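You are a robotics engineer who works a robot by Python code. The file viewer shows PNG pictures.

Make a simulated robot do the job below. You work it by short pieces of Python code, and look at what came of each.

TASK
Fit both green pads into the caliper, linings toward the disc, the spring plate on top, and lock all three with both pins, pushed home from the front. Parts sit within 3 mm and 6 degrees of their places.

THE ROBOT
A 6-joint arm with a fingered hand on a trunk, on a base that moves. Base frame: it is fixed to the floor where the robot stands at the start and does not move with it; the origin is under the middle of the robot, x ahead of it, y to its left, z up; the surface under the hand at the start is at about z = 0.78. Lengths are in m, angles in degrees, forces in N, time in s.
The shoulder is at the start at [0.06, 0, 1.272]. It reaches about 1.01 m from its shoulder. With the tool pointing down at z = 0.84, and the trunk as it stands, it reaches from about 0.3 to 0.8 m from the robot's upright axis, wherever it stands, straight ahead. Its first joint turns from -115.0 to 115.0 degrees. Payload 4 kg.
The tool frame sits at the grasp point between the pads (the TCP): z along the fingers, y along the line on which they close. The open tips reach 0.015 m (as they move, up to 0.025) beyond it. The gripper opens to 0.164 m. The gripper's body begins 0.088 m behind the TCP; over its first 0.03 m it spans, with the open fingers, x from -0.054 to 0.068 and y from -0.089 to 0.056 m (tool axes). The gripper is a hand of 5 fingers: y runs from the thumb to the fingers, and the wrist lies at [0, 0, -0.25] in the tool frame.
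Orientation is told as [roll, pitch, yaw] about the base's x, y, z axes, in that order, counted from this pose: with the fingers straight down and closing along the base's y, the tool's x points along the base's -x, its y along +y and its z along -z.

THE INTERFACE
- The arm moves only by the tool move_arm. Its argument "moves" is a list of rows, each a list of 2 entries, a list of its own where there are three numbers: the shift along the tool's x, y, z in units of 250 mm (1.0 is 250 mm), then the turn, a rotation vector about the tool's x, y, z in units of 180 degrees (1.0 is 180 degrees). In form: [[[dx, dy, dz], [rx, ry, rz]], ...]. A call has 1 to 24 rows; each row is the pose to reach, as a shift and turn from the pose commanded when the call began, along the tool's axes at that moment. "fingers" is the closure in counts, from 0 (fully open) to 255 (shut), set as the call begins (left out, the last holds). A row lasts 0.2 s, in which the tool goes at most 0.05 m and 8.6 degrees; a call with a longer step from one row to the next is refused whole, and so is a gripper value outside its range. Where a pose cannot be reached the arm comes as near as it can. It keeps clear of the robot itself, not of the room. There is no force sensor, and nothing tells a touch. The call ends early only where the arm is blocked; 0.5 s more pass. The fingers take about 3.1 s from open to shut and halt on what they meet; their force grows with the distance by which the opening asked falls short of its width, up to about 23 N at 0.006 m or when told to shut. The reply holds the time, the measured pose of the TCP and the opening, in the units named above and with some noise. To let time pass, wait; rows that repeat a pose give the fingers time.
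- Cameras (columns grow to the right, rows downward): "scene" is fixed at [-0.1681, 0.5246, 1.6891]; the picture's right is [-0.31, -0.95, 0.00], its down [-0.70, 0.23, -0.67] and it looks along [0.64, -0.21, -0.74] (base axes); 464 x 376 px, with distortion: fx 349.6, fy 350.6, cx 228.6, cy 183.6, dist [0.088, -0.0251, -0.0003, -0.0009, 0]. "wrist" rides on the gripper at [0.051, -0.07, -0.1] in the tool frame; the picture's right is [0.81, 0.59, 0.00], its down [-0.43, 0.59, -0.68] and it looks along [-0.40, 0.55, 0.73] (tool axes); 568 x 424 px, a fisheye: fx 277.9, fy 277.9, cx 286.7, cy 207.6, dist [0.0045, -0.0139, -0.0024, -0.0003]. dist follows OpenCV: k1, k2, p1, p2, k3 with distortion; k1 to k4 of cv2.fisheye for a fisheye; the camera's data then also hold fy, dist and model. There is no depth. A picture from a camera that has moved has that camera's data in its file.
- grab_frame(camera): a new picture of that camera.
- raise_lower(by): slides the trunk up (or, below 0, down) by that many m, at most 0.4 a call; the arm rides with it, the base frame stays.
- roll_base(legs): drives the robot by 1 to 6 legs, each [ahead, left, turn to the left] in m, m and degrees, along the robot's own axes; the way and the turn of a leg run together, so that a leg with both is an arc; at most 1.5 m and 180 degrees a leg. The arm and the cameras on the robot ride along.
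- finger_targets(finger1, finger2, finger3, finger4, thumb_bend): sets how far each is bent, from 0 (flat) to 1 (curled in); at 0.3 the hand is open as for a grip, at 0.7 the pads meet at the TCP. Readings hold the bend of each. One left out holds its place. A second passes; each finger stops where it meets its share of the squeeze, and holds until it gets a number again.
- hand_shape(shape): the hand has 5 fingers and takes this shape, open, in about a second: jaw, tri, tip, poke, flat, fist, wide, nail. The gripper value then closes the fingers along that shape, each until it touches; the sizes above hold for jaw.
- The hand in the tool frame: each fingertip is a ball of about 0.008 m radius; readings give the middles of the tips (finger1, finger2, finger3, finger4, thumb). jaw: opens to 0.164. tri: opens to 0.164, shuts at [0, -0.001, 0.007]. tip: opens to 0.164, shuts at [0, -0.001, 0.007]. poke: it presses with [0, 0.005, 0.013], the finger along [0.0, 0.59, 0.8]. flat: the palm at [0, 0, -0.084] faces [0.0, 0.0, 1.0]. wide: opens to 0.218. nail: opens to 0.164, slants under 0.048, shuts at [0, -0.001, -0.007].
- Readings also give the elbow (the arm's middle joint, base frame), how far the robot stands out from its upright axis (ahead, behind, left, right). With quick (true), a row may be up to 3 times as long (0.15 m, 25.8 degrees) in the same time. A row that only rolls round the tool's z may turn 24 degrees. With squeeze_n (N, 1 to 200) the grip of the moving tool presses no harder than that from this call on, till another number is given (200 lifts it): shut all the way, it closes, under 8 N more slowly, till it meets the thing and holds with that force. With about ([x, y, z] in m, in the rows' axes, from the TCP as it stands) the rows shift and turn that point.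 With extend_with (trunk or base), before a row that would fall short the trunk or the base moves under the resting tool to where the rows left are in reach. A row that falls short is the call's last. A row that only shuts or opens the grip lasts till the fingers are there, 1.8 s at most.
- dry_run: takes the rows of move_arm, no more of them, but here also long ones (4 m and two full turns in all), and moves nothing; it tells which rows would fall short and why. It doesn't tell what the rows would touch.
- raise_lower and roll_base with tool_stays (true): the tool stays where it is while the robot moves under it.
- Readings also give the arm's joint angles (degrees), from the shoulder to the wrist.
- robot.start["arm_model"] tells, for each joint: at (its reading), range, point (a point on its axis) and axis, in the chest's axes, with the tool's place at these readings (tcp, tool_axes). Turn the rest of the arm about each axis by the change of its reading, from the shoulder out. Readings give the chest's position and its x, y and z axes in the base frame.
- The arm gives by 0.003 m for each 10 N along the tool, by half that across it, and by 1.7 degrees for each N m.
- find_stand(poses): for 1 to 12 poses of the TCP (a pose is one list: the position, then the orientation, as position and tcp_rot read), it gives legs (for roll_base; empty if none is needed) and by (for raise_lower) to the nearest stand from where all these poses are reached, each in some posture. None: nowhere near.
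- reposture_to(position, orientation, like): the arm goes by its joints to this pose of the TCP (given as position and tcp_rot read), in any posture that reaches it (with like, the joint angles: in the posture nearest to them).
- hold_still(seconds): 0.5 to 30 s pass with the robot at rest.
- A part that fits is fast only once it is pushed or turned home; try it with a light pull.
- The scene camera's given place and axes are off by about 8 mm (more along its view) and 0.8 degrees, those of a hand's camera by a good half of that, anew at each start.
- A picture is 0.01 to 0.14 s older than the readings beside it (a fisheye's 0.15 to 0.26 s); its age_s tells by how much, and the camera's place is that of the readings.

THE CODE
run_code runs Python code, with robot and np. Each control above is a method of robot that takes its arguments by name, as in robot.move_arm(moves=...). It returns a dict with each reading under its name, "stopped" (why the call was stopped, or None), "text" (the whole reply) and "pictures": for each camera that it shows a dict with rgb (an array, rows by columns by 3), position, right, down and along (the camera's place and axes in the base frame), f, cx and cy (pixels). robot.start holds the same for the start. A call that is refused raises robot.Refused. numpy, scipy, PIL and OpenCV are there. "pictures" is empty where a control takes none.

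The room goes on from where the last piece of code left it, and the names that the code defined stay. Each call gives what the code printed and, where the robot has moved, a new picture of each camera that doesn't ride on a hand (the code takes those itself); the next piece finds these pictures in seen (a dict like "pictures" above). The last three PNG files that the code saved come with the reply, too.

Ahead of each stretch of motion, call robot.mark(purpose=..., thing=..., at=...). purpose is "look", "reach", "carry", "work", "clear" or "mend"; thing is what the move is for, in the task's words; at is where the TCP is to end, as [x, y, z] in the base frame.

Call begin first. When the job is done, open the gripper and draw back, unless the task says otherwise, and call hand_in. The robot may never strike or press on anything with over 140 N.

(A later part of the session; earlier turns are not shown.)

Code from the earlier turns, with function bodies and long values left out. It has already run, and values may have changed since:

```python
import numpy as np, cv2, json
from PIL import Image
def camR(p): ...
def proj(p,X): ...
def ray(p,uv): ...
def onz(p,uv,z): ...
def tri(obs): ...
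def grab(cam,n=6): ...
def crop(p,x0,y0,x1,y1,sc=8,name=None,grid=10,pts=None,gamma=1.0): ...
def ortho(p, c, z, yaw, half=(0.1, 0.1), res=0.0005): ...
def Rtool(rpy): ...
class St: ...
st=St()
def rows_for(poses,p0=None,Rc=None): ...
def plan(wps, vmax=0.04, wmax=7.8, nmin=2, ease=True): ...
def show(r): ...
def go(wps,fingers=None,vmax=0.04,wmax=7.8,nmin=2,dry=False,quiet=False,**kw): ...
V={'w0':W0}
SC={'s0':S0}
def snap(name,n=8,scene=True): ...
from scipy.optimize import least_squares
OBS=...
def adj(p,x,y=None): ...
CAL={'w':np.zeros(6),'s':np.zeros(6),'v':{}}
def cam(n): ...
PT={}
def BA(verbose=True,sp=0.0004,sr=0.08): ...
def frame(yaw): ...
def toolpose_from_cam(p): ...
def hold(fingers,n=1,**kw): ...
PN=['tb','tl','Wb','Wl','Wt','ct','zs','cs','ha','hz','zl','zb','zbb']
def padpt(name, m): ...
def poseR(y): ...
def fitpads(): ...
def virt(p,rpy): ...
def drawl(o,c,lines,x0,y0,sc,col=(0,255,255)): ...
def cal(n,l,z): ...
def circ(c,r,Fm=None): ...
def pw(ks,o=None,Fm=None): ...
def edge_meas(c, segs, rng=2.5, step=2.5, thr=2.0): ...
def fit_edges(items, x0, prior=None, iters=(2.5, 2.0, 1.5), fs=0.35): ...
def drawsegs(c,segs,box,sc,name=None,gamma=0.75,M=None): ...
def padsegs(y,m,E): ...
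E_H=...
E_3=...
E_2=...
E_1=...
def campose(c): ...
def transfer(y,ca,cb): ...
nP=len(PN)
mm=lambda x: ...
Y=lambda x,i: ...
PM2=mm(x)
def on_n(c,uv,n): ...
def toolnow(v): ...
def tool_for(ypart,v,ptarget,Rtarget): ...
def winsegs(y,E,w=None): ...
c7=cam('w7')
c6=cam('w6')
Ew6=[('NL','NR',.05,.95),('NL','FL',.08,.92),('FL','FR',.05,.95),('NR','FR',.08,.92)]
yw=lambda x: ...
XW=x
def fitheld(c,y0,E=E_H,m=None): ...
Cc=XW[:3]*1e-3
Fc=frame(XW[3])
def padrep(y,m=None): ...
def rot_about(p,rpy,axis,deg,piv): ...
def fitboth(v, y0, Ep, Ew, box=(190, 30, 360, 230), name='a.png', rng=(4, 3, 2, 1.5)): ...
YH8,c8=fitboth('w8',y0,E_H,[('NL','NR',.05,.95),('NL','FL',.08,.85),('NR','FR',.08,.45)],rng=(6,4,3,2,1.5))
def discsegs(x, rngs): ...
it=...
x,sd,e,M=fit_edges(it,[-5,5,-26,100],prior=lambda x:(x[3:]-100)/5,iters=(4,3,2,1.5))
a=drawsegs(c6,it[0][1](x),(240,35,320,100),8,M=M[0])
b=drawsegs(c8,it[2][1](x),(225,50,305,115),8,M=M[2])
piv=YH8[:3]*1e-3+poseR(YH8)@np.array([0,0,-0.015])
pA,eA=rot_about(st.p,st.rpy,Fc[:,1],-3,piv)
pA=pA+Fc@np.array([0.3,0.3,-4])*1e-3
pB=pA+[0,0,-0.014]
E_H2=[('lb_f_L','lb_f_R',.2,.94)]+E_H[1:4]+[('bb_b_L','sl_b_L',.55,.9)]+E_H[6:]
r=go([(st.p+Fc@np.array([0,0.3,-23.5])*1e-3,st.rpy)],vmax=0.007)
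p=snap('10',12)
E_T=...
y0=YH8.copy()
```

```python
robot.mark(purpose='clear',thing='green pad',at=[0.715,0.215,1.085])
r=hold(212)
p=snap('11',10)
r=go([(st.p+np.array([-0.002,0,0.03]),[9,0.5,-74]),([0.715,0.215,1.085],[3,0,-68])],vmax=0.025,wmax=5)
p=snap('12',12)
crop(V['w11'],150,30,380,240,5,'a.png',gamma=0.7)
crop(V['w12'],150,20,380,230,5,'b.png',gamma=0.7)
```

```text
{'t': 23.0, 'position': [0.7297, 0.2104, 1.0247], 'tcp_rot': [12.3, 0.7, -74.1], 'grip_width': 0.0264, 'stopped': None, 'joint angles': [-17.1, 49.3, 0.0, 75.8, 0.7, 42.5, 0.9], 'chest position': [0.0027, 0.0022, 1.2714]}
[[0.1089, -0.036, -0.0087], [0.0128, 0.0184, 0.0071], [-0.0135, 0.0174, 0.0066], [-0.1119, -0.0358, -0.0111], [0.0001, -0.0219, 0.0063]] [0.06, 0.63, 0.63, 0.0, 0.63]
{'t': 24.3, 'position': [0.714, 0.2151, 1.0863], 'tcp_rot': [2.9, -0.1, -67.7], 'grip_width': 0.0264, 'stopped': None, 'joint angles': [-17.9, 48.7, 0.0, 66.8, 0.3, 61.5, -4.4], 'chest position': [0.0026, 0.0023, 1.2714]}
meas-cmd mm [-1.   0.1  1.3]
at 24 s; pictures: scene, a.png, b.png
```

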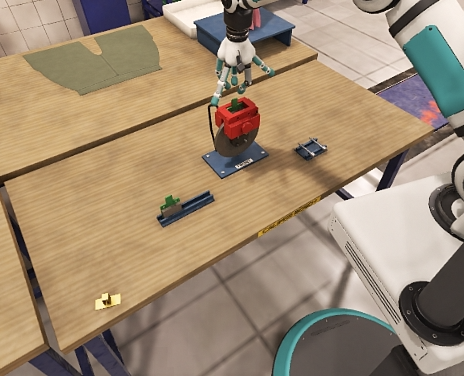

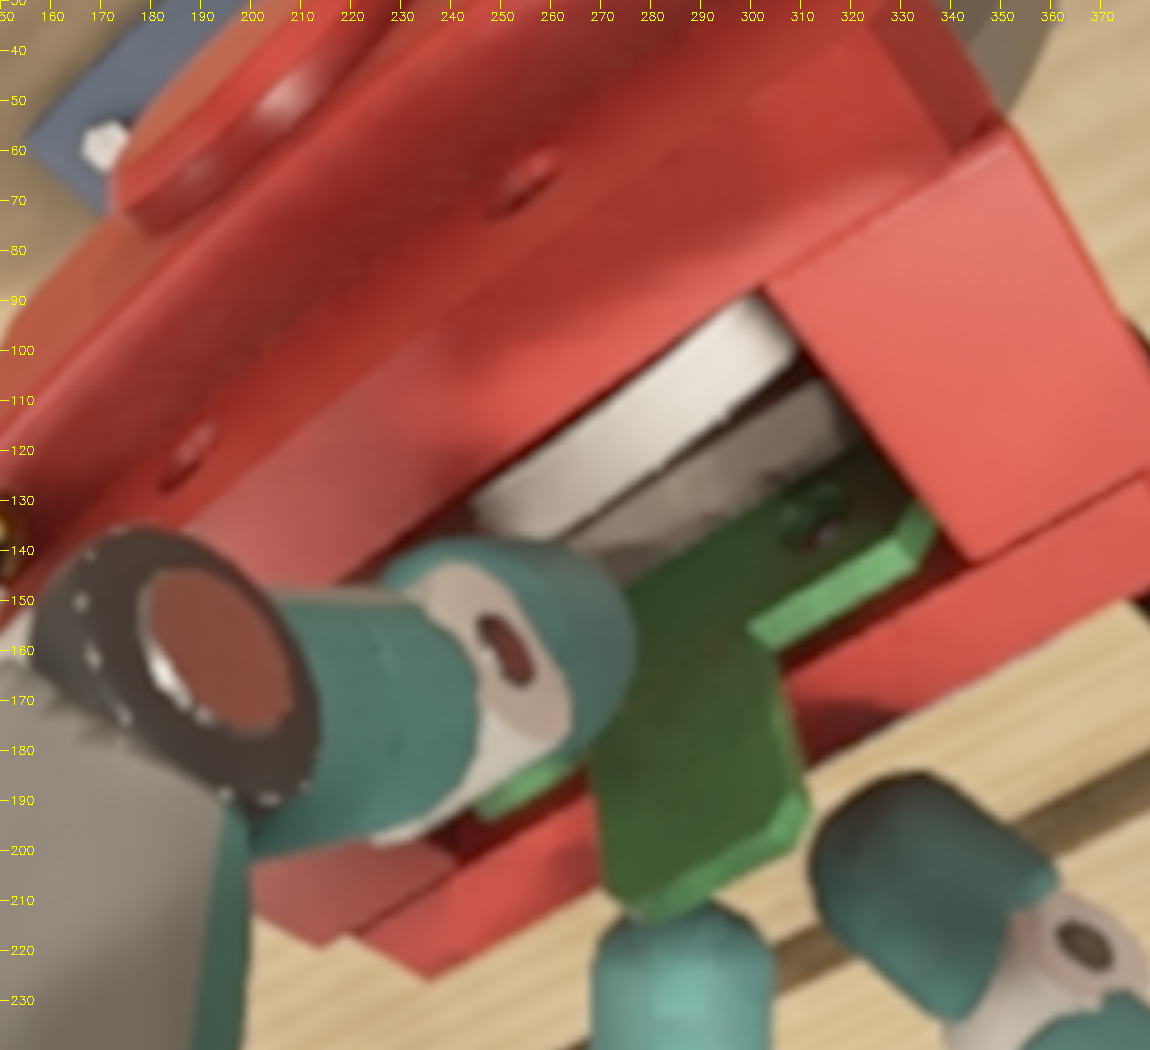

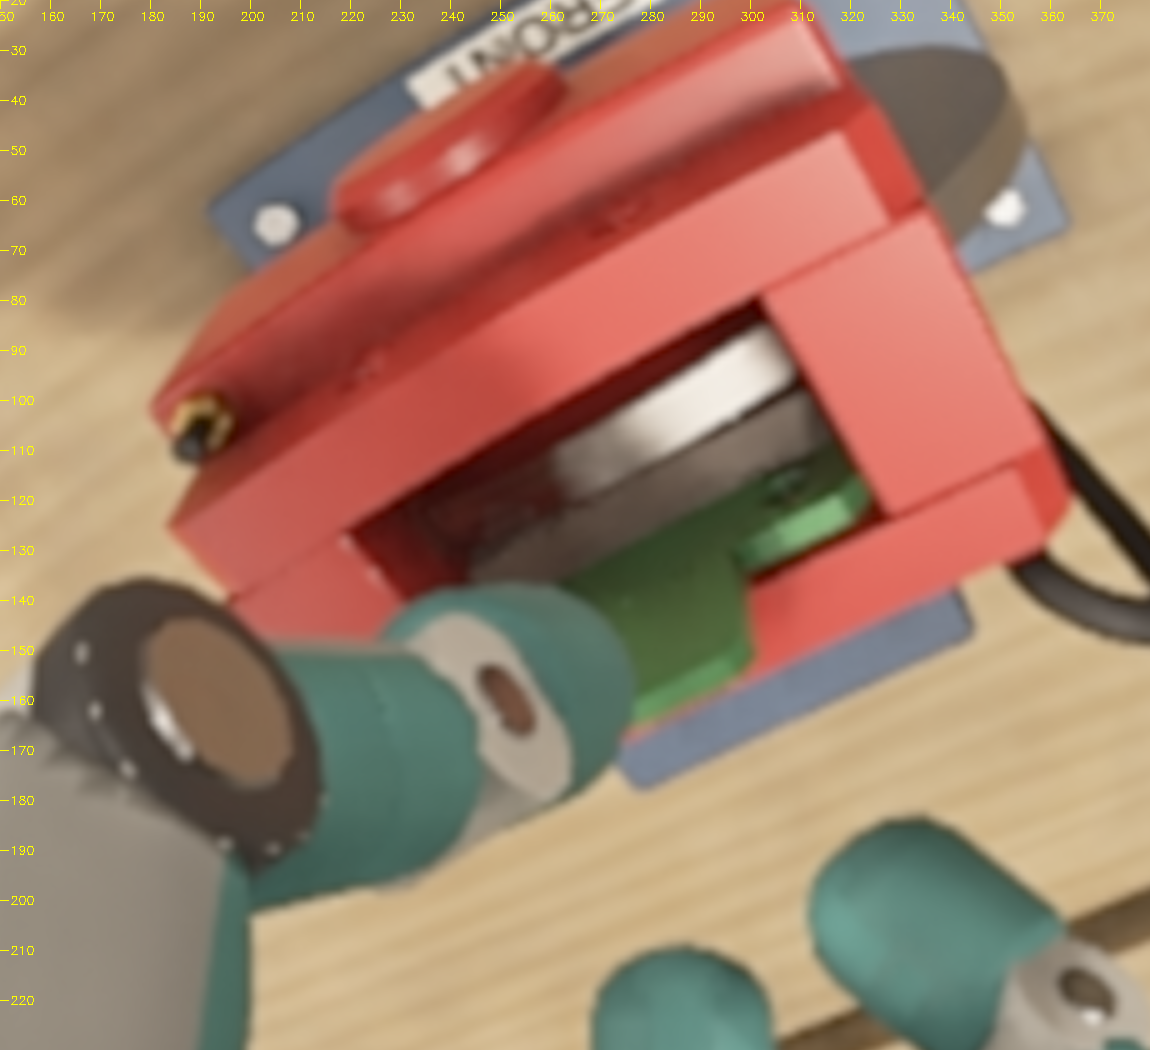

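```python
OBS['winNL'].update(w11=(302.5,87),w12=(301.7,78.8),w9=(293.7,64.7),w8=(290.3,54.8));OBS['winFL'].update(w11=(345,143),w12=(327.7,123.8),w9=(332.5,116.8),w8=(327,103.8))
OBS['winNR'].update(w12=(219.3,126),w9=(196,138),w8=(202,121.5));OBS['winFR'].update(w11=(242,203.3))
OBS['boltR'].update(w11=(171.2,59.3),w12=(205.2,65));OBS['cornerFL']['w12']=(364.3,65.3);OBS['boltFL']['w12']=(351,61.5)
OBS['holeL'].update(w11=(254.7,66.7),w12=(273.5,63.5),w9=(253,49.3));OBS['holeR'].update(w11=(187.8,121.7),w12=(222.7,94))
BA(False)
def refit_window():
    global Cc,Fc,XW
    Cc=np.mean([PT[k] for k in('winNL','winFL','winNR','winFR')],0)
    d=(PT['winNL']+PT['winFL']-PT['winNR']-PT['winFR']);Fc=frame(np.degrees(np.arctan2(-d[0],d[1])))
    XW=np.r_[Cc*1e3,np.degrees(np.arctan2(-d[0],d[1]))];print('caliper',XW.round(2))
    pw(['winNL','winFL','winNR','winFR','holeL','holeR'])
refit_window()
E_S=[('lt_f_L','lt_f_R',.1,.45),('lt_b_L','lt_b_R',.1,.5),('su_b_L','tr_b_L',.1,.9),('su_f_L','tr_f_L',.1,.9),('tr_b_L','tl_b_L',.15,.9),('tu_b_L','tu_b_R',.1,.8),('tu_f_L','tu_f_R',.1,.8),('sl_b_L','su_b_L',.3,.7)]
y0=np.r_[cal(16.5,0,21.5)*1e3,0,0,15.4];c11,c12=cam('w11'),cam('w12')
it=[(c11,lambda y:padsegs(y,PM2,E_S+[('tr_f_R','tl_f_R',.4,.9)])),(c12,lambda y:padsegs(y,PM2,E_S))]
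y,sd,e,M=fit_edges(it,y0,iters=(3,2,1.5));print(y.round(1),sd.round(1),e);padrep(y)
Image.fromarray(np.hstack([drawsegs(c11,it[0][1](y),(255,90,350,225),7,M=M[0]),drawsegs(c12,it[1][1](y),(245,60,340,195),7,M=M[1])])).save('a.png')
```

```text
wrist [ 0.8 -0.8 -0.5] [ 0.19  0.08 -0.17] +- [1.3 2.  1.6] [0.11 0.17 0.12] scene [ 0.3 10.5  8.6] [-0.01  0.27 -1.05]
caliper [ 714.21  208.15 1007.08   15.17]
winNL [-19.4  33.1  -0.2]
winFL [19.4 33.2  0.1]
winNR [-19.1 -33.   -0.3]
winFR [ 19.1 -33.2   0.4]
holeL [-33.9  20.7 -13.7]
holeR [-34.1 -21.  -12.5]
[ 730.3  212.3 1029.1    0.7    0.3   16. ] [0.4 0.2 0.3 0.8 0.2 0.7] 0.3169653556583317
top [16.6 -0.2 22. ]; botbackL [ 17.9  32.3 -61.6]; botbackR [ 18.8 -30.7 -62.4]; botlinL [  4.5  31.4 -61.1]; botlinR [  5.3 -30.1 -61.8]; holeL [ 16.2  21.  -11.8]; holeR [ 16.7 -20.6 -12.3];
at 24 s; pictures: a.png
```

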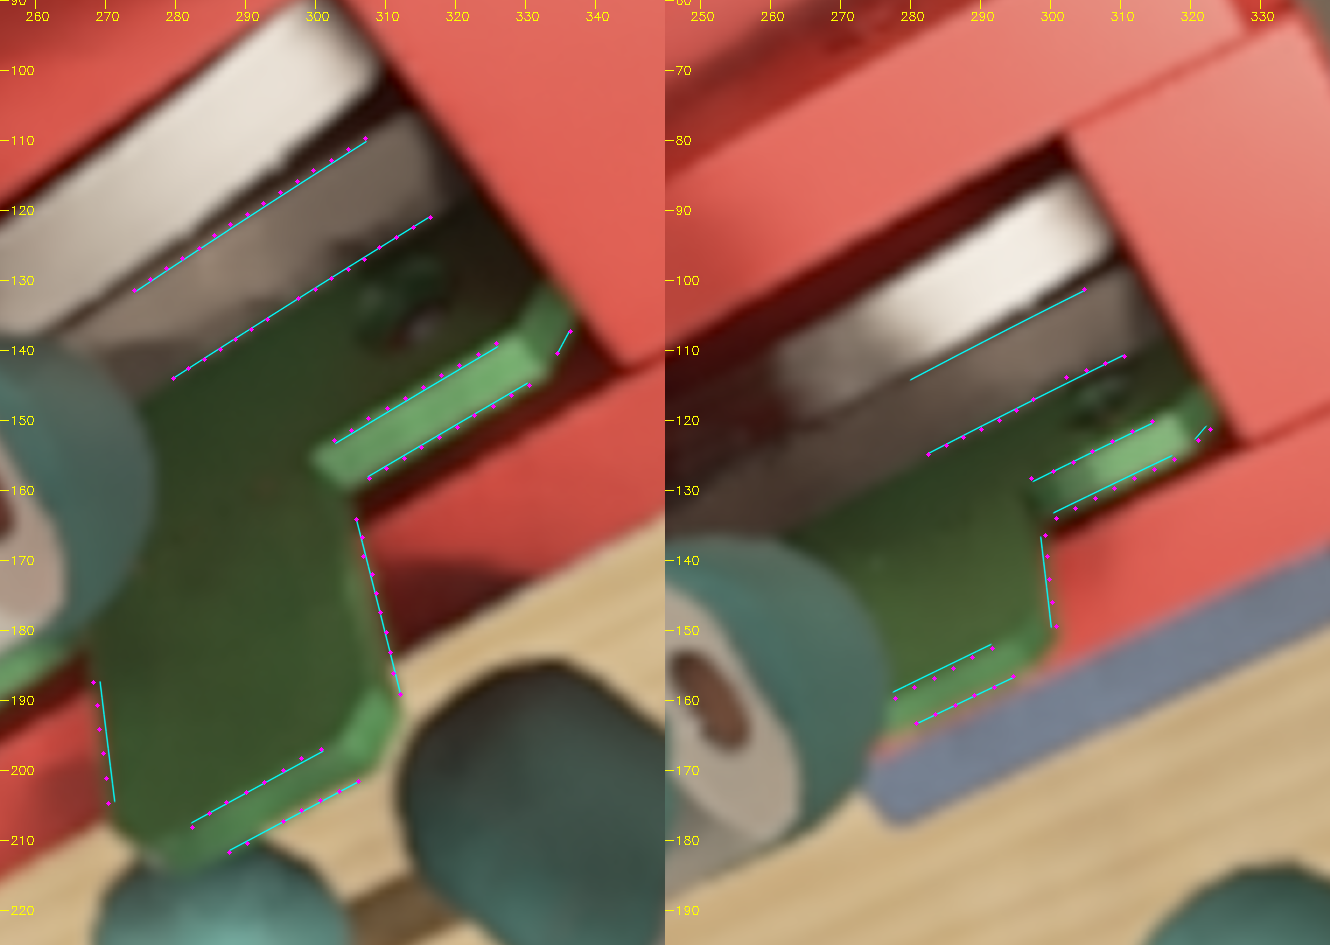

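```python
print(PT['tab1'],PT['tab2'])
robot.mark(purpose='reach',thing='green pad',at=[0.538,0.489,0.876])
W=[([0.63,0.37,1.085],[0,0,15]),([0.546,0.478,0.985],[0,0,88]),([0.538,0.489,0.92],[0,0,105.4])]
print(len(plan(W,0.04,8.2)))
r=go(W,fingers=203,wmax=8.2)
p=snap('13',10)
crop(p,0,0,568,424,2.4,'a.png',grid=40,pts=proj(cam('w13'),np.array(list(PT.values()))))
crop(p,220,60,360,180,9,'b.png',gamma=0.75)
```

```text
[0.5394158  0.48992444 0.87159732] [0.56399227 0.39690374 0.87336699]
23
{'t': 29.4, 'position': [0.5378, 0.4883, 0.9207], 'tcp_rot': [0.2, -0.1, 105.2], 'grip_width': 0.0323, 'stopped': None, 'joint angles': [-45.5, 64.5, 0.0, 63.1, 0.3, 52.4, -149.9], 'chest position': [0.0018, 0.0043, 1.2717]}
meas-cmd mm [-0.2 -0.7  0.7]
at 29 s; pictures: scene, a.png, b.png
```

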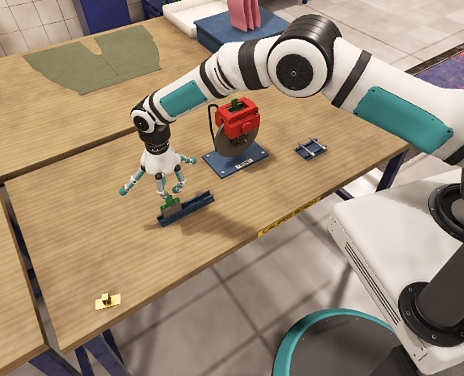

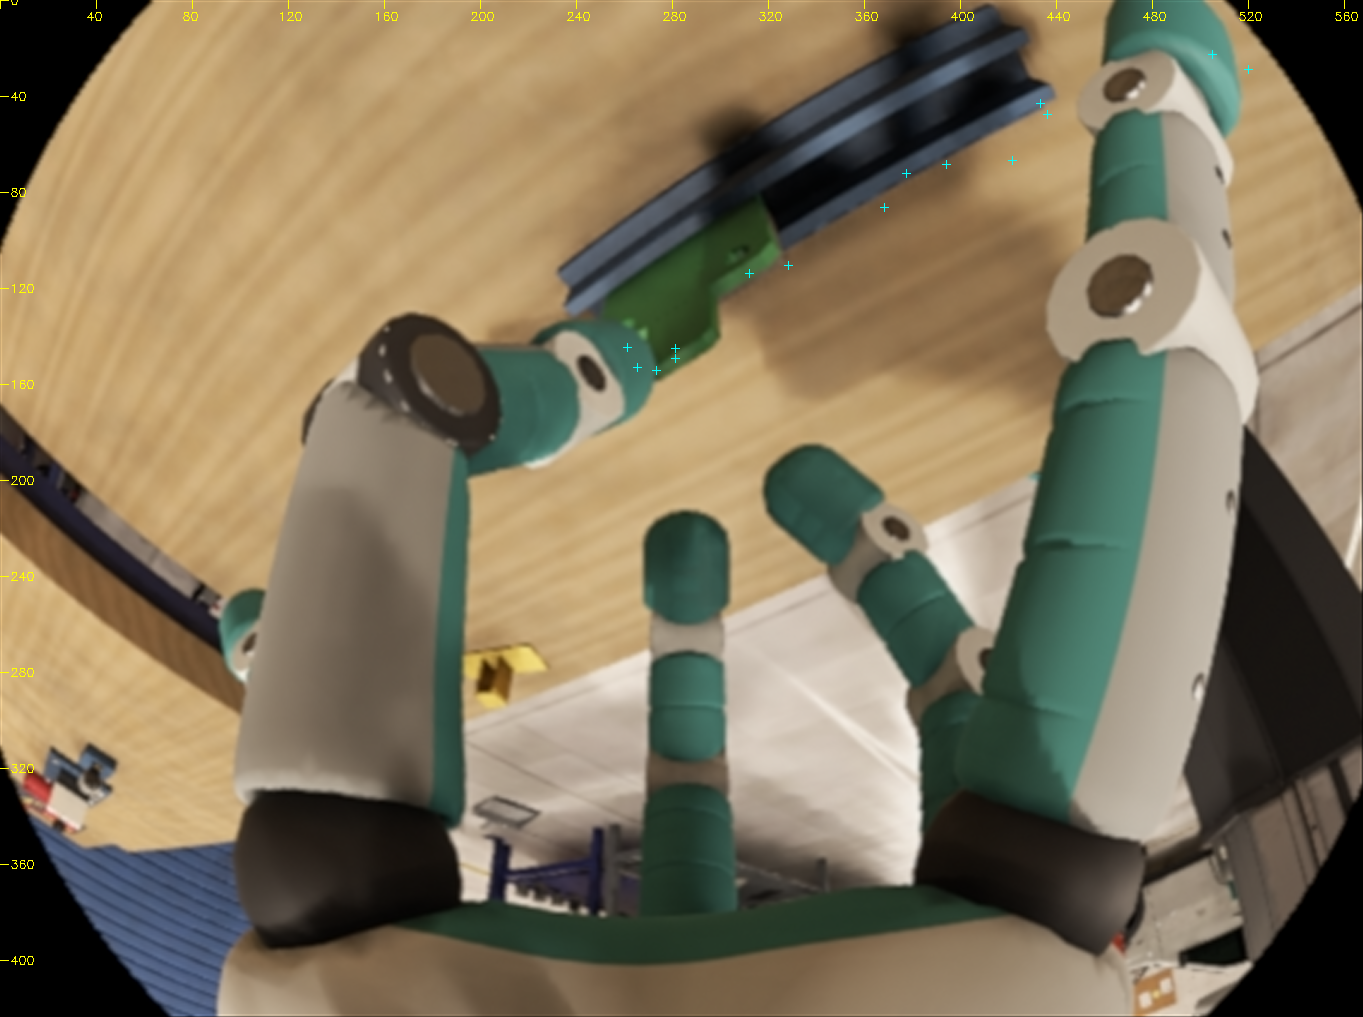

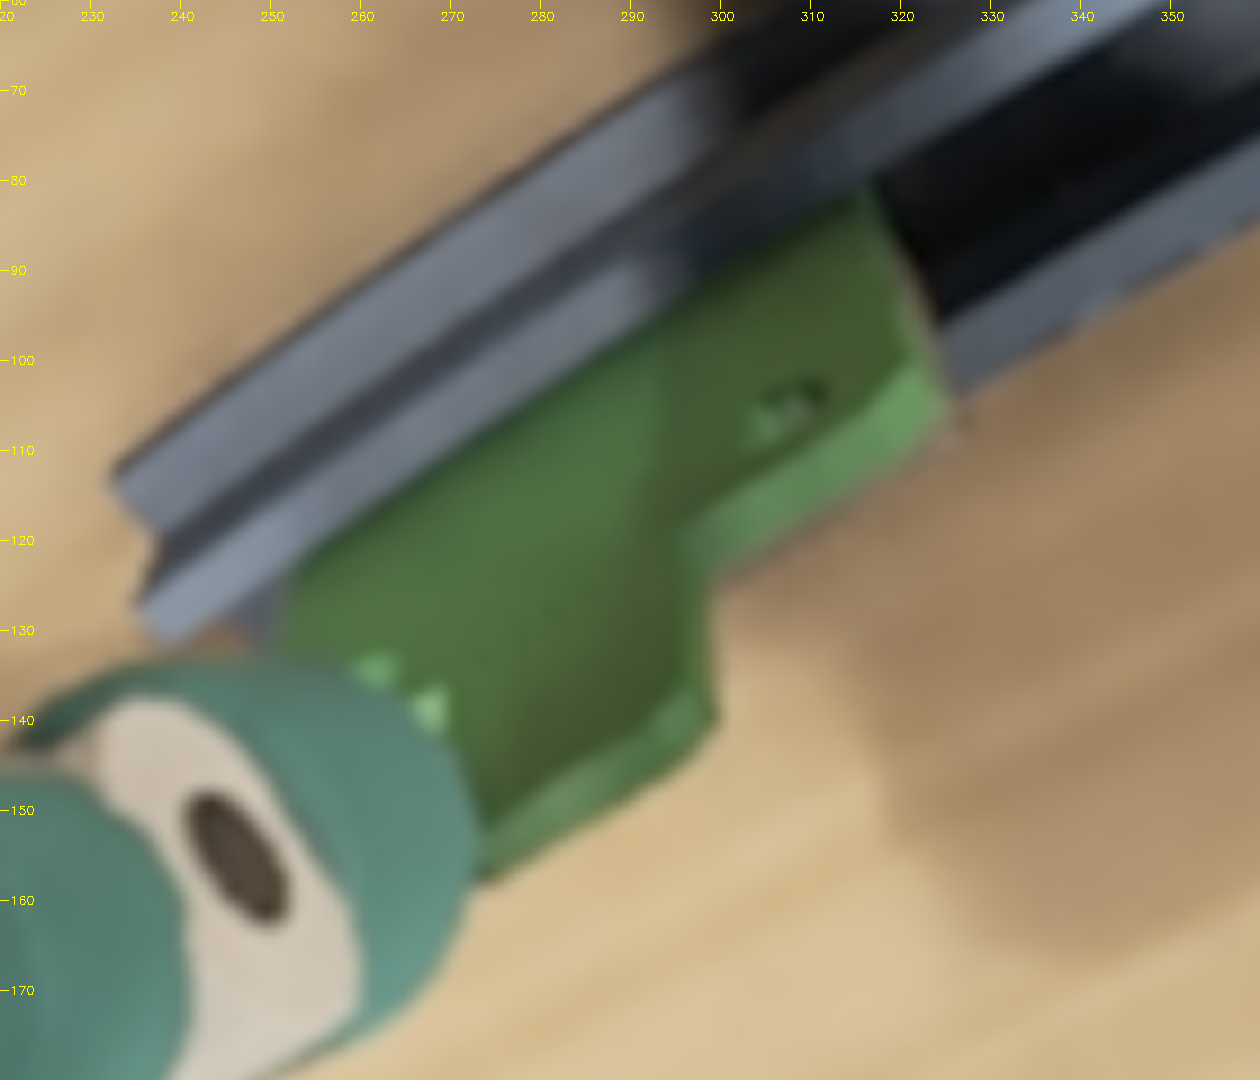

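```python
crop(V['w13'],390,0,450,60,14,'a.png',gamma=0.7);crop(V['w13'],185,255,240,305,16,'b.png')
crop(SC['s13'],88,285,128,315,24,'c.png')
```

```text
at 29 s; pictures: a.png, b.png, c.png
```

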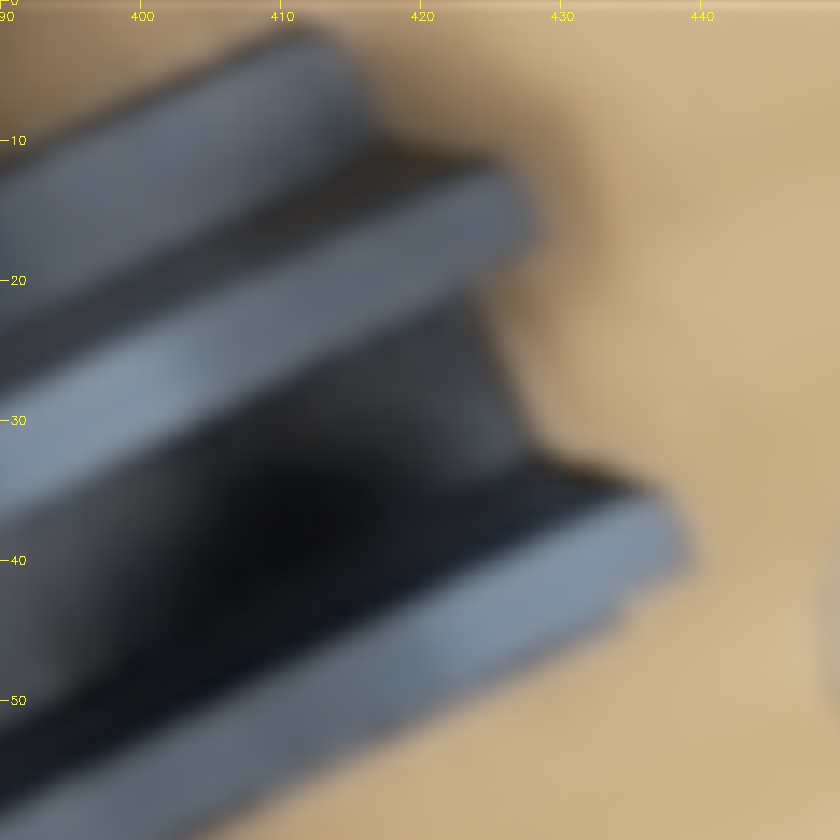

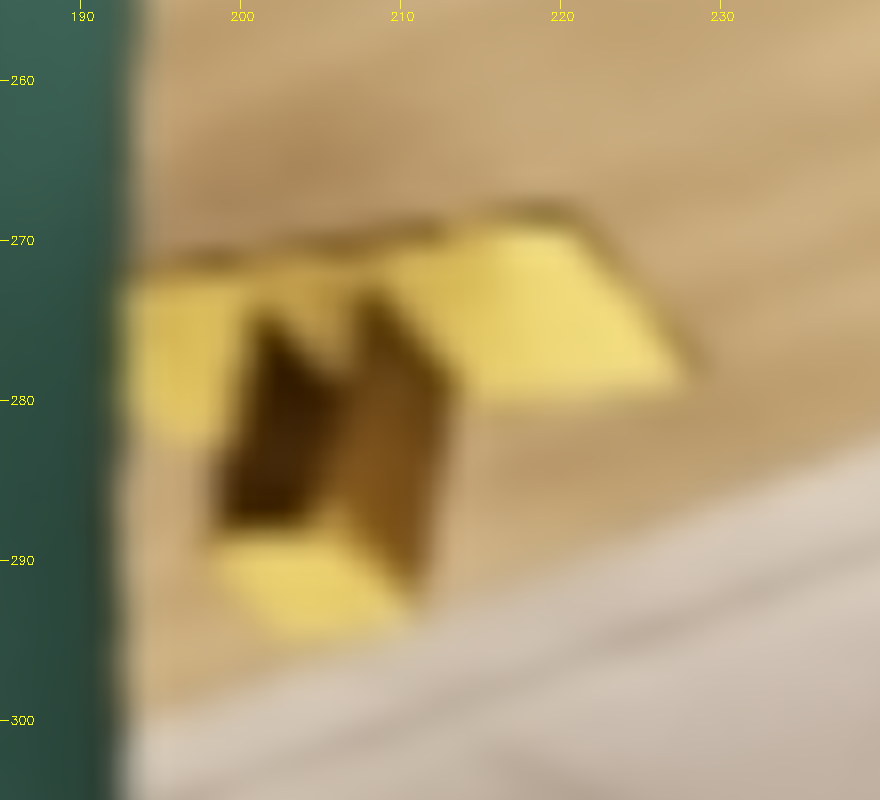

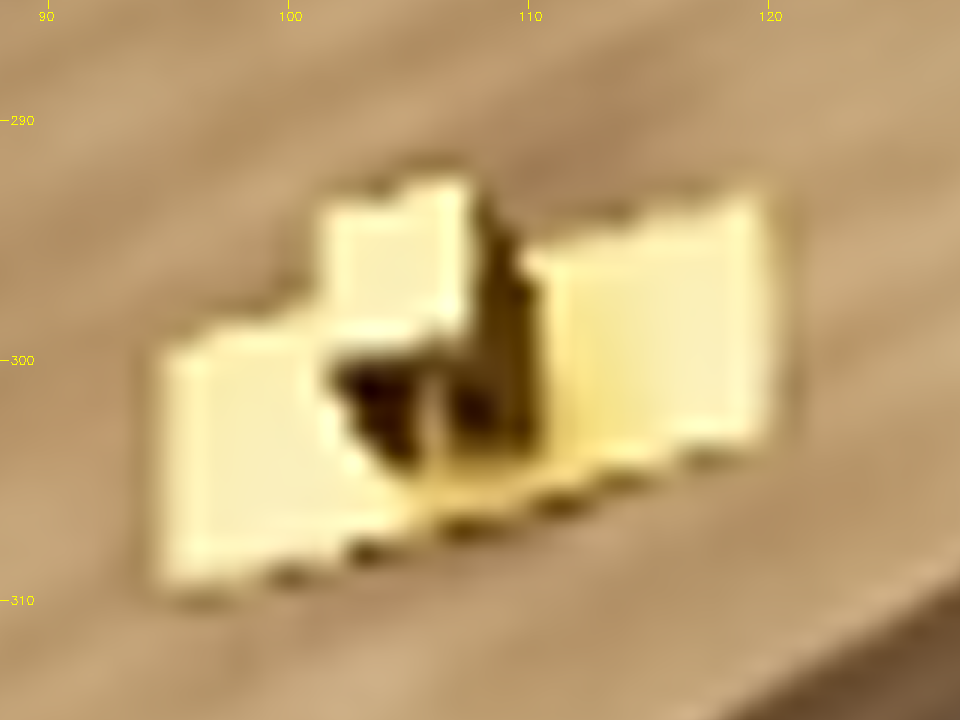

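```python
OBS['tab1']['w13']=(283.2,149)
OBS['rwNf']={'w13':(439.8,40.5),'w2':(231.3,120),'w5':(232.7,109),'w4':(217.8,146.3)}
OBS['rwNb']={'w13':(437,35),'w2':(235.7,124.7),'w5':(236.5,113.5),'w4':(223,151.3)}
OBS['rwFf']={'w13':(429.3,17.2),'w1':(313.5,97.5),'w5':(247.7,124.7)}
OBS['rwFb']={'w13':(426,11.6),'w1':(314.3,101.7),'w5':(251,128.5)}
OBS['spTop']={'w13':(204.7,291.5),'s0':(104.4,296.1)}
OBS['spFR']={'w13':(221,269.2),'s0':(120,293)};OBS['spNR']={'w13':(228.5,279.3),'s0':(120,303)}
BA(False);refit_window()
for k in('tab1','rwNf','rwFb','spTop','spFR','spNR','rackR'):print(k,PT[k].round(4),{v:(proj(cam(v),PT[k])[0]-uv).round(1).tolist() for v,uv in OBS[k].items()})
E_B=[('su_b_R','tr_b_R',.1,.9),('su_f_R','tr_f_R',.1,.9),('tr_f_R','tl_f_R',.2,.9),('tu_f_R','tu_f_L',.1,.85),('tu_b_R','tu_b_L',.1,.8),('bb_b_R','sl_b_R',.55,.9),('bb_b_L','sl_b_L',.55,.75)]
it=[(cam('w13'),lambda y:padsegs(y,PM2,E_B)),(cam('w2'),lambda y:padsegs(y,PM2,E_1))]
y,sd,e,M=fit_edges(it,np.r_[PT['tab1']*1e3,0,0,15.4],iters=(3,2,1.5));print(y.round(1),sd.round(1),e);YP1=y
drawsegs(it[0][0],it[0][1](y),(235,70,340,170),9,'a.png',M=M[0]);print(toolpose_from_cam(V['w13']))
```

```text
wrist [ 0.3 -2.4 -0.3] [ 0.24  0.   -0.11] +- [0.6 1.7 1.6] [0.1  0.11 0.11] scene [ 2.8 12.9 10.1] [-0.07  0.37 -0.95]
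caliper [ 713.31  208.13 1006.07   15.3 ]
winNL [-19.3  33.   -0.2]
winFL [19.3 33.1  0.1]
winNR [-19.1 -33.   -0.3]
winFR [ 19.1 -33.2   0.4]
holeL [-33.9  20.7 -13.7]
holeR [-34.  -21.  -12.6]
tab1 [0.5381 0.4897 0.8709] {'s0': [-0.1, 0.1], 'w0': [0.2, 0.2], 'w1': [0.3, 0.4], 'w2': [0.0, -0.2], 'w13': [0.2, -0.2]}
rwNf [0.5586 0.3467 0.7999] {'w13': [-0.2, 0.1], 'w2': [0.0, 0.5], 'w5': [-0.0, -0.2], 'w4': [-0.1, -0.1]}
rwFb [0.585  0.3536 0.7989] {'w13': [-0.0, -0.0], 'w1': [-0.0, -0.8], 'w5': [0.2, 0.4]}
spTop [0.3151 0.7091 0.8094] {'w13': [-0.1, 0.0], 's0': [0.1, 0.1]}
spFR [0.3264 0.6761 0.7806] {'w13': [-0.0, 0.0], 's0': [0.0, 0.0]}
spNR [0.2981 0.6788 0.7815] {'w13': [-0.0, 0.0], 's0': [0.0, 0.0]}
rackR [0.5502 0.3445 0.7829] {'s0': [0.2, -0.3], 'w0': [0.0, 0.2], 'w1': [-0.2, 0.8], 'w2': [-0.2, -0.3], 'w3': [0.1, -0.1]}
[538.1 489.3 871.1   0.3   0.6  16. ] [0.1 0.2 0.1 0.4 0.1 0.2] 0.17937419370958335
(array([0.53712329, 0.48825872, 0.92021748]), array([  0.18725439,   0.01470333, 105.33684015]))
at 29 s; pictures: a.png
```

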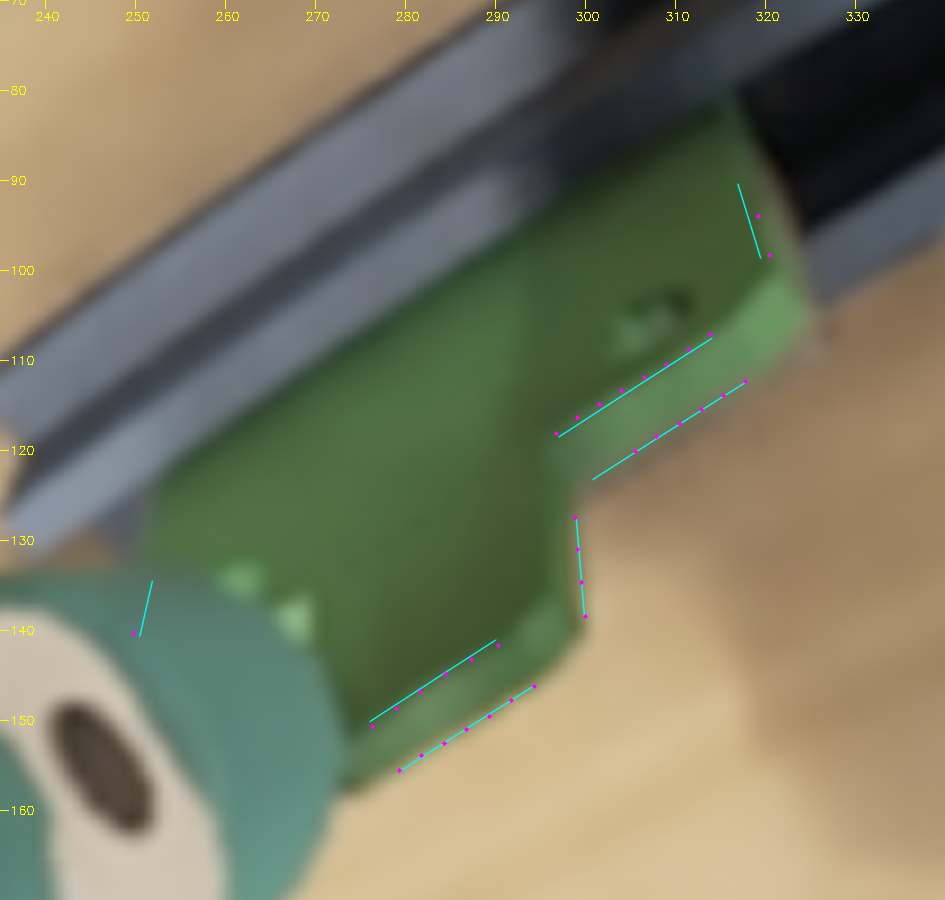

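```python
robot.mark(purpose='reach',thing='green pad',at=[0.539,0.490,0.871])
r=go([([0.5393,0.4900,0.8708],[0,0,105.6])],vmax=0.02)
p=snap('14',6,scene=False)
r=hold(255)
p=snap('15',6,scene=False)
Image.fromarray(np.hstack([crop(V['w14'],220,80,350,240,5,gamma=0.75),crop(V['w15'],220,80,350,240,5,gamma=0.75)])).save('a.png')
```

```text
{'t': 30.4, 'position': [0.5392, 0.4889, 0.8703], 'tcp_rot': [0.0, 0.3, 105.6], 'grip_width': 0.0323, 'stopped': None, 'joint angles': [-45.6, 70.5, 0.0, 59.3, -0.3, 50.2, -149.9], 'chest position': [0.0019, 0.0046, 1.2717]}
meas-cmd mm [-0.1 -1.1 -0.5]
{'t': 32.9, 'position': [0.5373, 0.4886, 0.8731], 'tcp_rot': [0.0, 0.3, 105.6], 'grip_width': 0.0, 'stopped': None, 'joint angles': [-45.6, 70.4, 0.0, 59.3, -0.2, 50.2, -149.9], 'chest position': [0.002, 0.0046, 1.2716]}
[[0.0989, -0.0314, 0.0007], [0.007, 0.0075, 0.0071], [-0.0051, 0.0059, 0.0073], [-0.0996, -0.0317, -0.0011], [-0.0002, -0.0072, 0.0063]] [0.18, 0.69, 0.69, 0.17, 0.7]
at 33 s; pictures: scene, a.png
```

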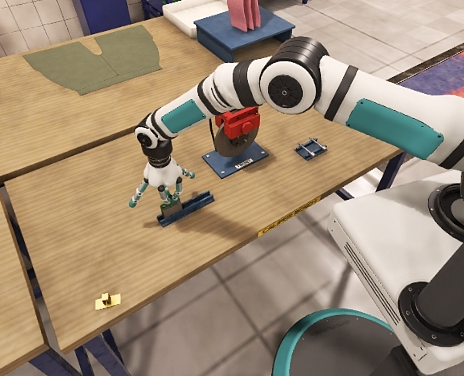

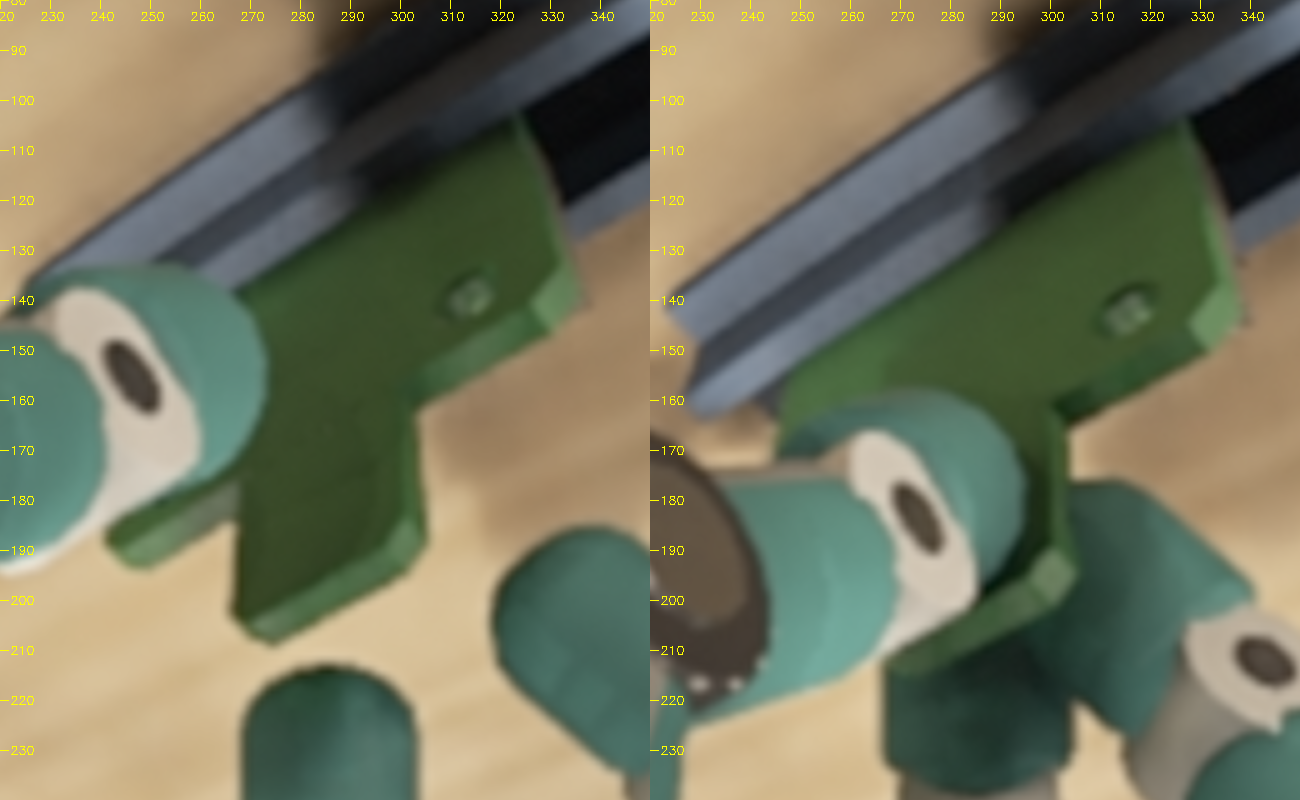

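```python
robot.mark(purpose='carry',thing='green pad',at=[0.697,0.204,1.025])
r=go([([0.5393,0.4900,0.935],[0,0,105.6])],vmax=0.018)
p=snap('16',8,scene=False)
E_HB=[('su_b_R','tr_b_R',.1,.9),('su_f_R','tr_f_R',.1,.9),('tr_f_R','tl_f_R',.1,.4),('tu_f_R','tu_f_L',.1,.85),('tu_b_R','tu_b_L',.1,.6),('bb_b_R','sl_b_R',.1,.9),('bb_b_L','sl_b_L',.1,.6),('bb_b_L','bb_b_R',.12,.88),('sl_f_R','su_f_R',.3,.7)]
crop(p,200,70,380,240,6.5,'a.png',gamma=0.75)
```

```text
{'t': 34.8, 'position': [0.5392, 0.4892, 0.9358], 'tcp_rot': [0.0, 0.3, 105.6], 'grip_width': 0.0, 'stopped': None, 'joint angles': [-45.6, 63.3, 0.0, 62.9, -0.3, 53.7, -150.0], 'chest position': [0.002, 0.0045, 1.2717]}
meas-cmd mm [-0.1 -0.8  0.8]
at 35 s; pictures: scene, a.png
```

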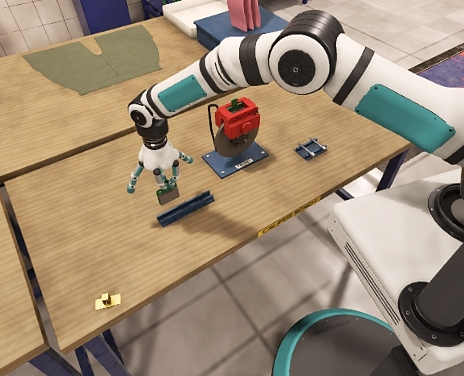

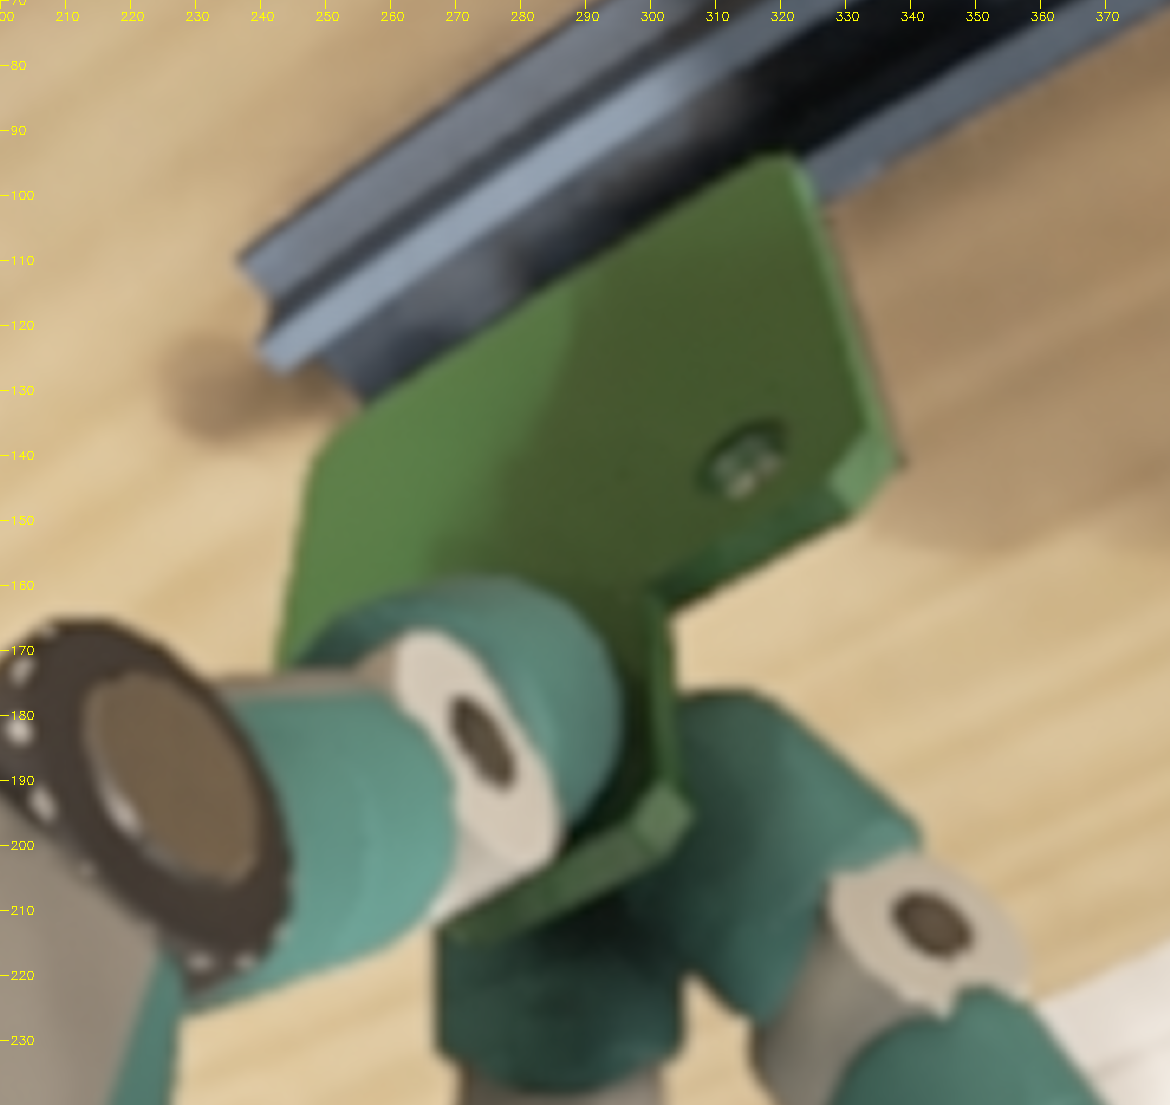

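```python
PK16=dict(sl_b_R=(333.5,135.7),sl_f_R=(337.7,141),su_b_R=(327.5,144),su_f_R=(331.5,149.3),tr_b_R=(299.5,159.8),tr_f_R=(303.3,164.5),tl_b_R=(302,190),tl_f_R=(306.5,195.5),tu_b_R=(297.3,196),tu_f_R=(301.5,201.7),h_b_R=(314.3,140.5),bb_b_R=(320.5,91.3),bb_b_L=(247.7,139),lt_f_R=(339.7,141.3))
c16=cam('w16');m=dict(PM2);m['zbb']=85
s=least_squares(lambda y:(proj(c16,np.array([padpt(n,m) for n in PK16])@poseR(y).T+y[:3]*1e-3)-np.array(list(PK16.values()))).ravel(),np.r_[539,489,940,0,0,15.5],loss='soft_l1');print(s.x.round(1),s.fun.round(1))
c5,c6=cam('w5'),cam('w6')
yH5=fitheld(c5,np.r_[566,399,946,-1,2.7,15.5])[0];print(yH5)
x0=np.r_[[m[k] for k in PN],YP1,PT['tab2']*1e3,0,0,15.5,yH5,s.x]
E_HB=[('su_b_R','tr_b_R',.1,.9),('su_f_R','tr_f_R',.1,.9),('tr_f_R','tl_f_R',.1,.4),('tu_f_R','tu_f_L',.1,.85),('tu_b_R','tu_b_L',.1,.5),('bb_b_R','sl_b_R',.15,.9),('bb_b_L','sl_b_L',.15,.6),('bb_b_L','bb_b_R',.12,.88),('sl_f_R','su_f_R',.3,.7)]
items=[(cam('w2'),lambda x:padsegs(Y(x,0),mm(x),E_1)),(cam('w13'),lambda x:padsegs(Y(x,0),mm(x),E_B[:6])),(cam('w14'),lambda x:padsegs(Y(x,0),mm(x),E_B[:6]+[('tr_b_L','tl_b_L',.3,.9),('su_f_L','tr_f_L',.1,.3)])),(cam('w2'),lambda x:padsegs(Y(x,1),mm(x),E_2)),(cam('w3'),lambda x:padsegs(Y(x,1),mm(x),E_3)),(c5,lambda x:padsegs(Y(x,2),mm(x),E_H)),(c16,lambda x:padsegs(Y(x,3),mm(x),E_HB))]
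x,sd,e,M=fit_edges(items,x0,prior=lambda x:np.r_[(x[:nP]-x0[:nP])/2.0,(x[nP:nP+12]-x0[nP:nP+12])/3],iters=(3,2.5,2,1.5))
print(e,{k:round(float(v),1) for k,v in mm(x).items()},sd[:nP].round(1))
for i in range(4):print(Y(x,i).round(1),sd[nP+6*i:nP+6*i+6].round(1))
PM3=mm(x);YH16=Y(x,3);print(toolnow('w16')[0])
drawsegs(c16,items[6][1](x),(220,70,360,230),7,'a.png',M=M[6])
drawsegs(cam('s13') if 0 else adj(seen['scene'],CAL['s']),padsegs(YH16,PM3,[(a,b,0,1) for a,b,*_ in E_H]),(145,165,195,215),16,'b.png')
```

```text
[541.  489.6 938.7  -1.9  -3.9  15.6] [-0.4  0.2 -0.4  0.8  0.3 -0.6  0.7 -0.  -0.5 -0.2  0.5  0.5 -0.5 -0.5  0.3 -0.5 -0.7  0.6  0.5  0.3  0.   0.2 -0.3  0.8  0.  -0.5  0.3 -1.2]
[565.75572693 399.23112691 946.46713955  -1.00648356   2.66757324  15.52867477]
0.1656875029482181 {'tb': 4.4, 'tl': 9.2, 'Wb': 32.1, 'Wl': 31.2, 'Wt': 10.5, 'ct': 2.9, 'zs': 25.8, 'cs': 3.7, 'ha': 20.8, 'hz': 34.0, 'zl': 43.4, 'zb': 84.7, 'zbb': 86.4} [0.1 0.1 0.1 0.2 0.1 0.4 0.1 0.3 1.  1.  0.3 1.  1.5]
[538.5 488.9 870.5   0.2   0.4  15.8] [0.1 0.1 0.1 0.3 0.2 0.2]
[562.5 397.  873.4  -0.7  -0.2  15.3] [0.3 0.2 0.4 0.4 0.2 0.2]
[567.  398.9 945.   -1.1   2.8  15.5] [0.7 0.2 0.8 0.3 0.4 0.2]
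[540.4 489.8 938.   -1.8  -3.7  15.5] [0.9 0.3 1.1 0.4 0.7 0.2]
[0.54057256 0.48957425 0.93556677]
at 35 s; pictures: a.png, b.png
```

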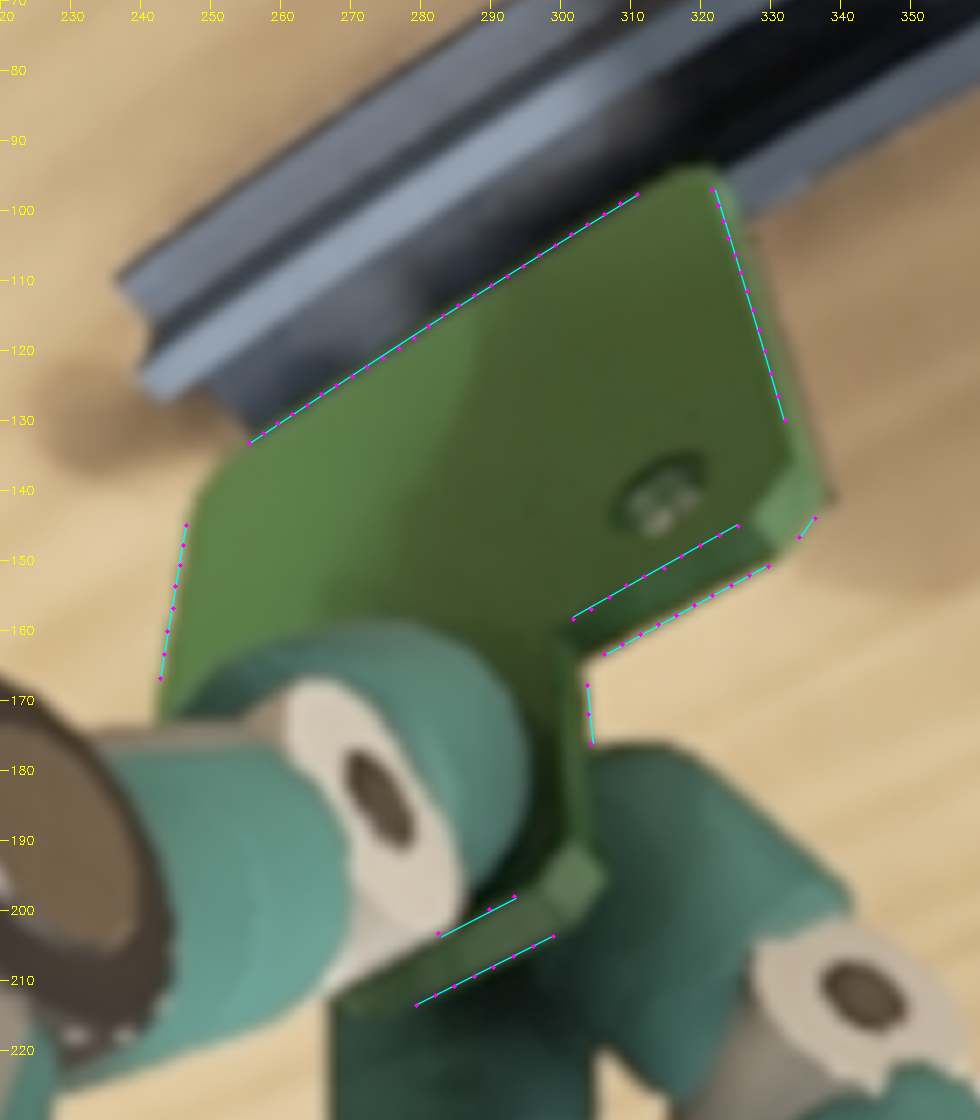

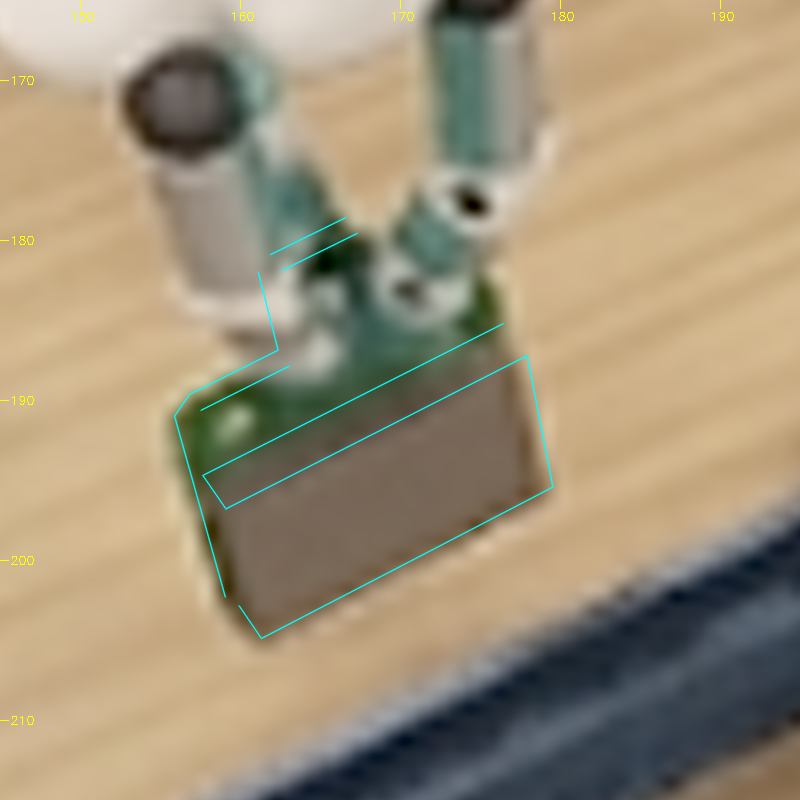

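```python
PM2=PM3
Fn=Fc@frame(180)
pT,eT=tool_for(YH16,'w16',cal(-14.5,0,86+32),Fn);print(pT,eT)
W=[([0.548,0.478,1.02],[0,0,80]),([0.61,0.37,1.125],[1,0.5,10]),(pT,eT)]
print(len(plan(W,0.04,8.3)));go(W,dry=True,wmax=8.3)
r=go(W,wmax=8.3);print(r['fingertips'])
p=snap('17',12)
c17=cam('w17');y0=transfer(YH16,c16,c17)
o=drawsegs(c17,padsegs(y0,PM2,E_HB)+winsegs(yw(XW),Ew6),(180,30,380,240),6,'a.png')
```

```text
[0.69930385 0.20452262 1.12164315] [  3.58225887  -1.49805656 -74.50692934]
23
would fall short: row 23 (row 23: joint 6 at its end (1 is at the shoulder); short by 0.006 m and 184.0 degrees; another posture of the arm reaches the last pose; with extend_with the robot looks for a place from which the rows are in reach)
fingertips at the last pose, as now bent (base frame): [[0.641, 0.291, 1.118], [0.705, 0.211, 1.115], [0.708, 0.2, 1.115], [0.696, 0.109, 1.118], [0.693, 0.201, 1.116]]
{'t': 39.9, 'position': [0.6986, 0.2032, 1.1217], 'tcp_rot': [3.3, -1.6, -74.3], 'grip_width': 0.0, 'stopped': None, 'joint angles': [-18.2, 42.8, 0.0, 71.6, -2.0, 62.2, 3.4], 'chest position': [0.003, 0.0026, 1.2715]}
meas-cmd mm [-0.7 -1.3  0.1]
[[0.0995, -0.0332, -0.0002], [0.007, 0.0075, 0.0085], [-0.0055, 0.0066, 0.0078], [-0.0887, -0.0299, 0.0048], [0.0004, -0.0075, 0.0061]]
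at 40 s; pictures: scene, a.png
```

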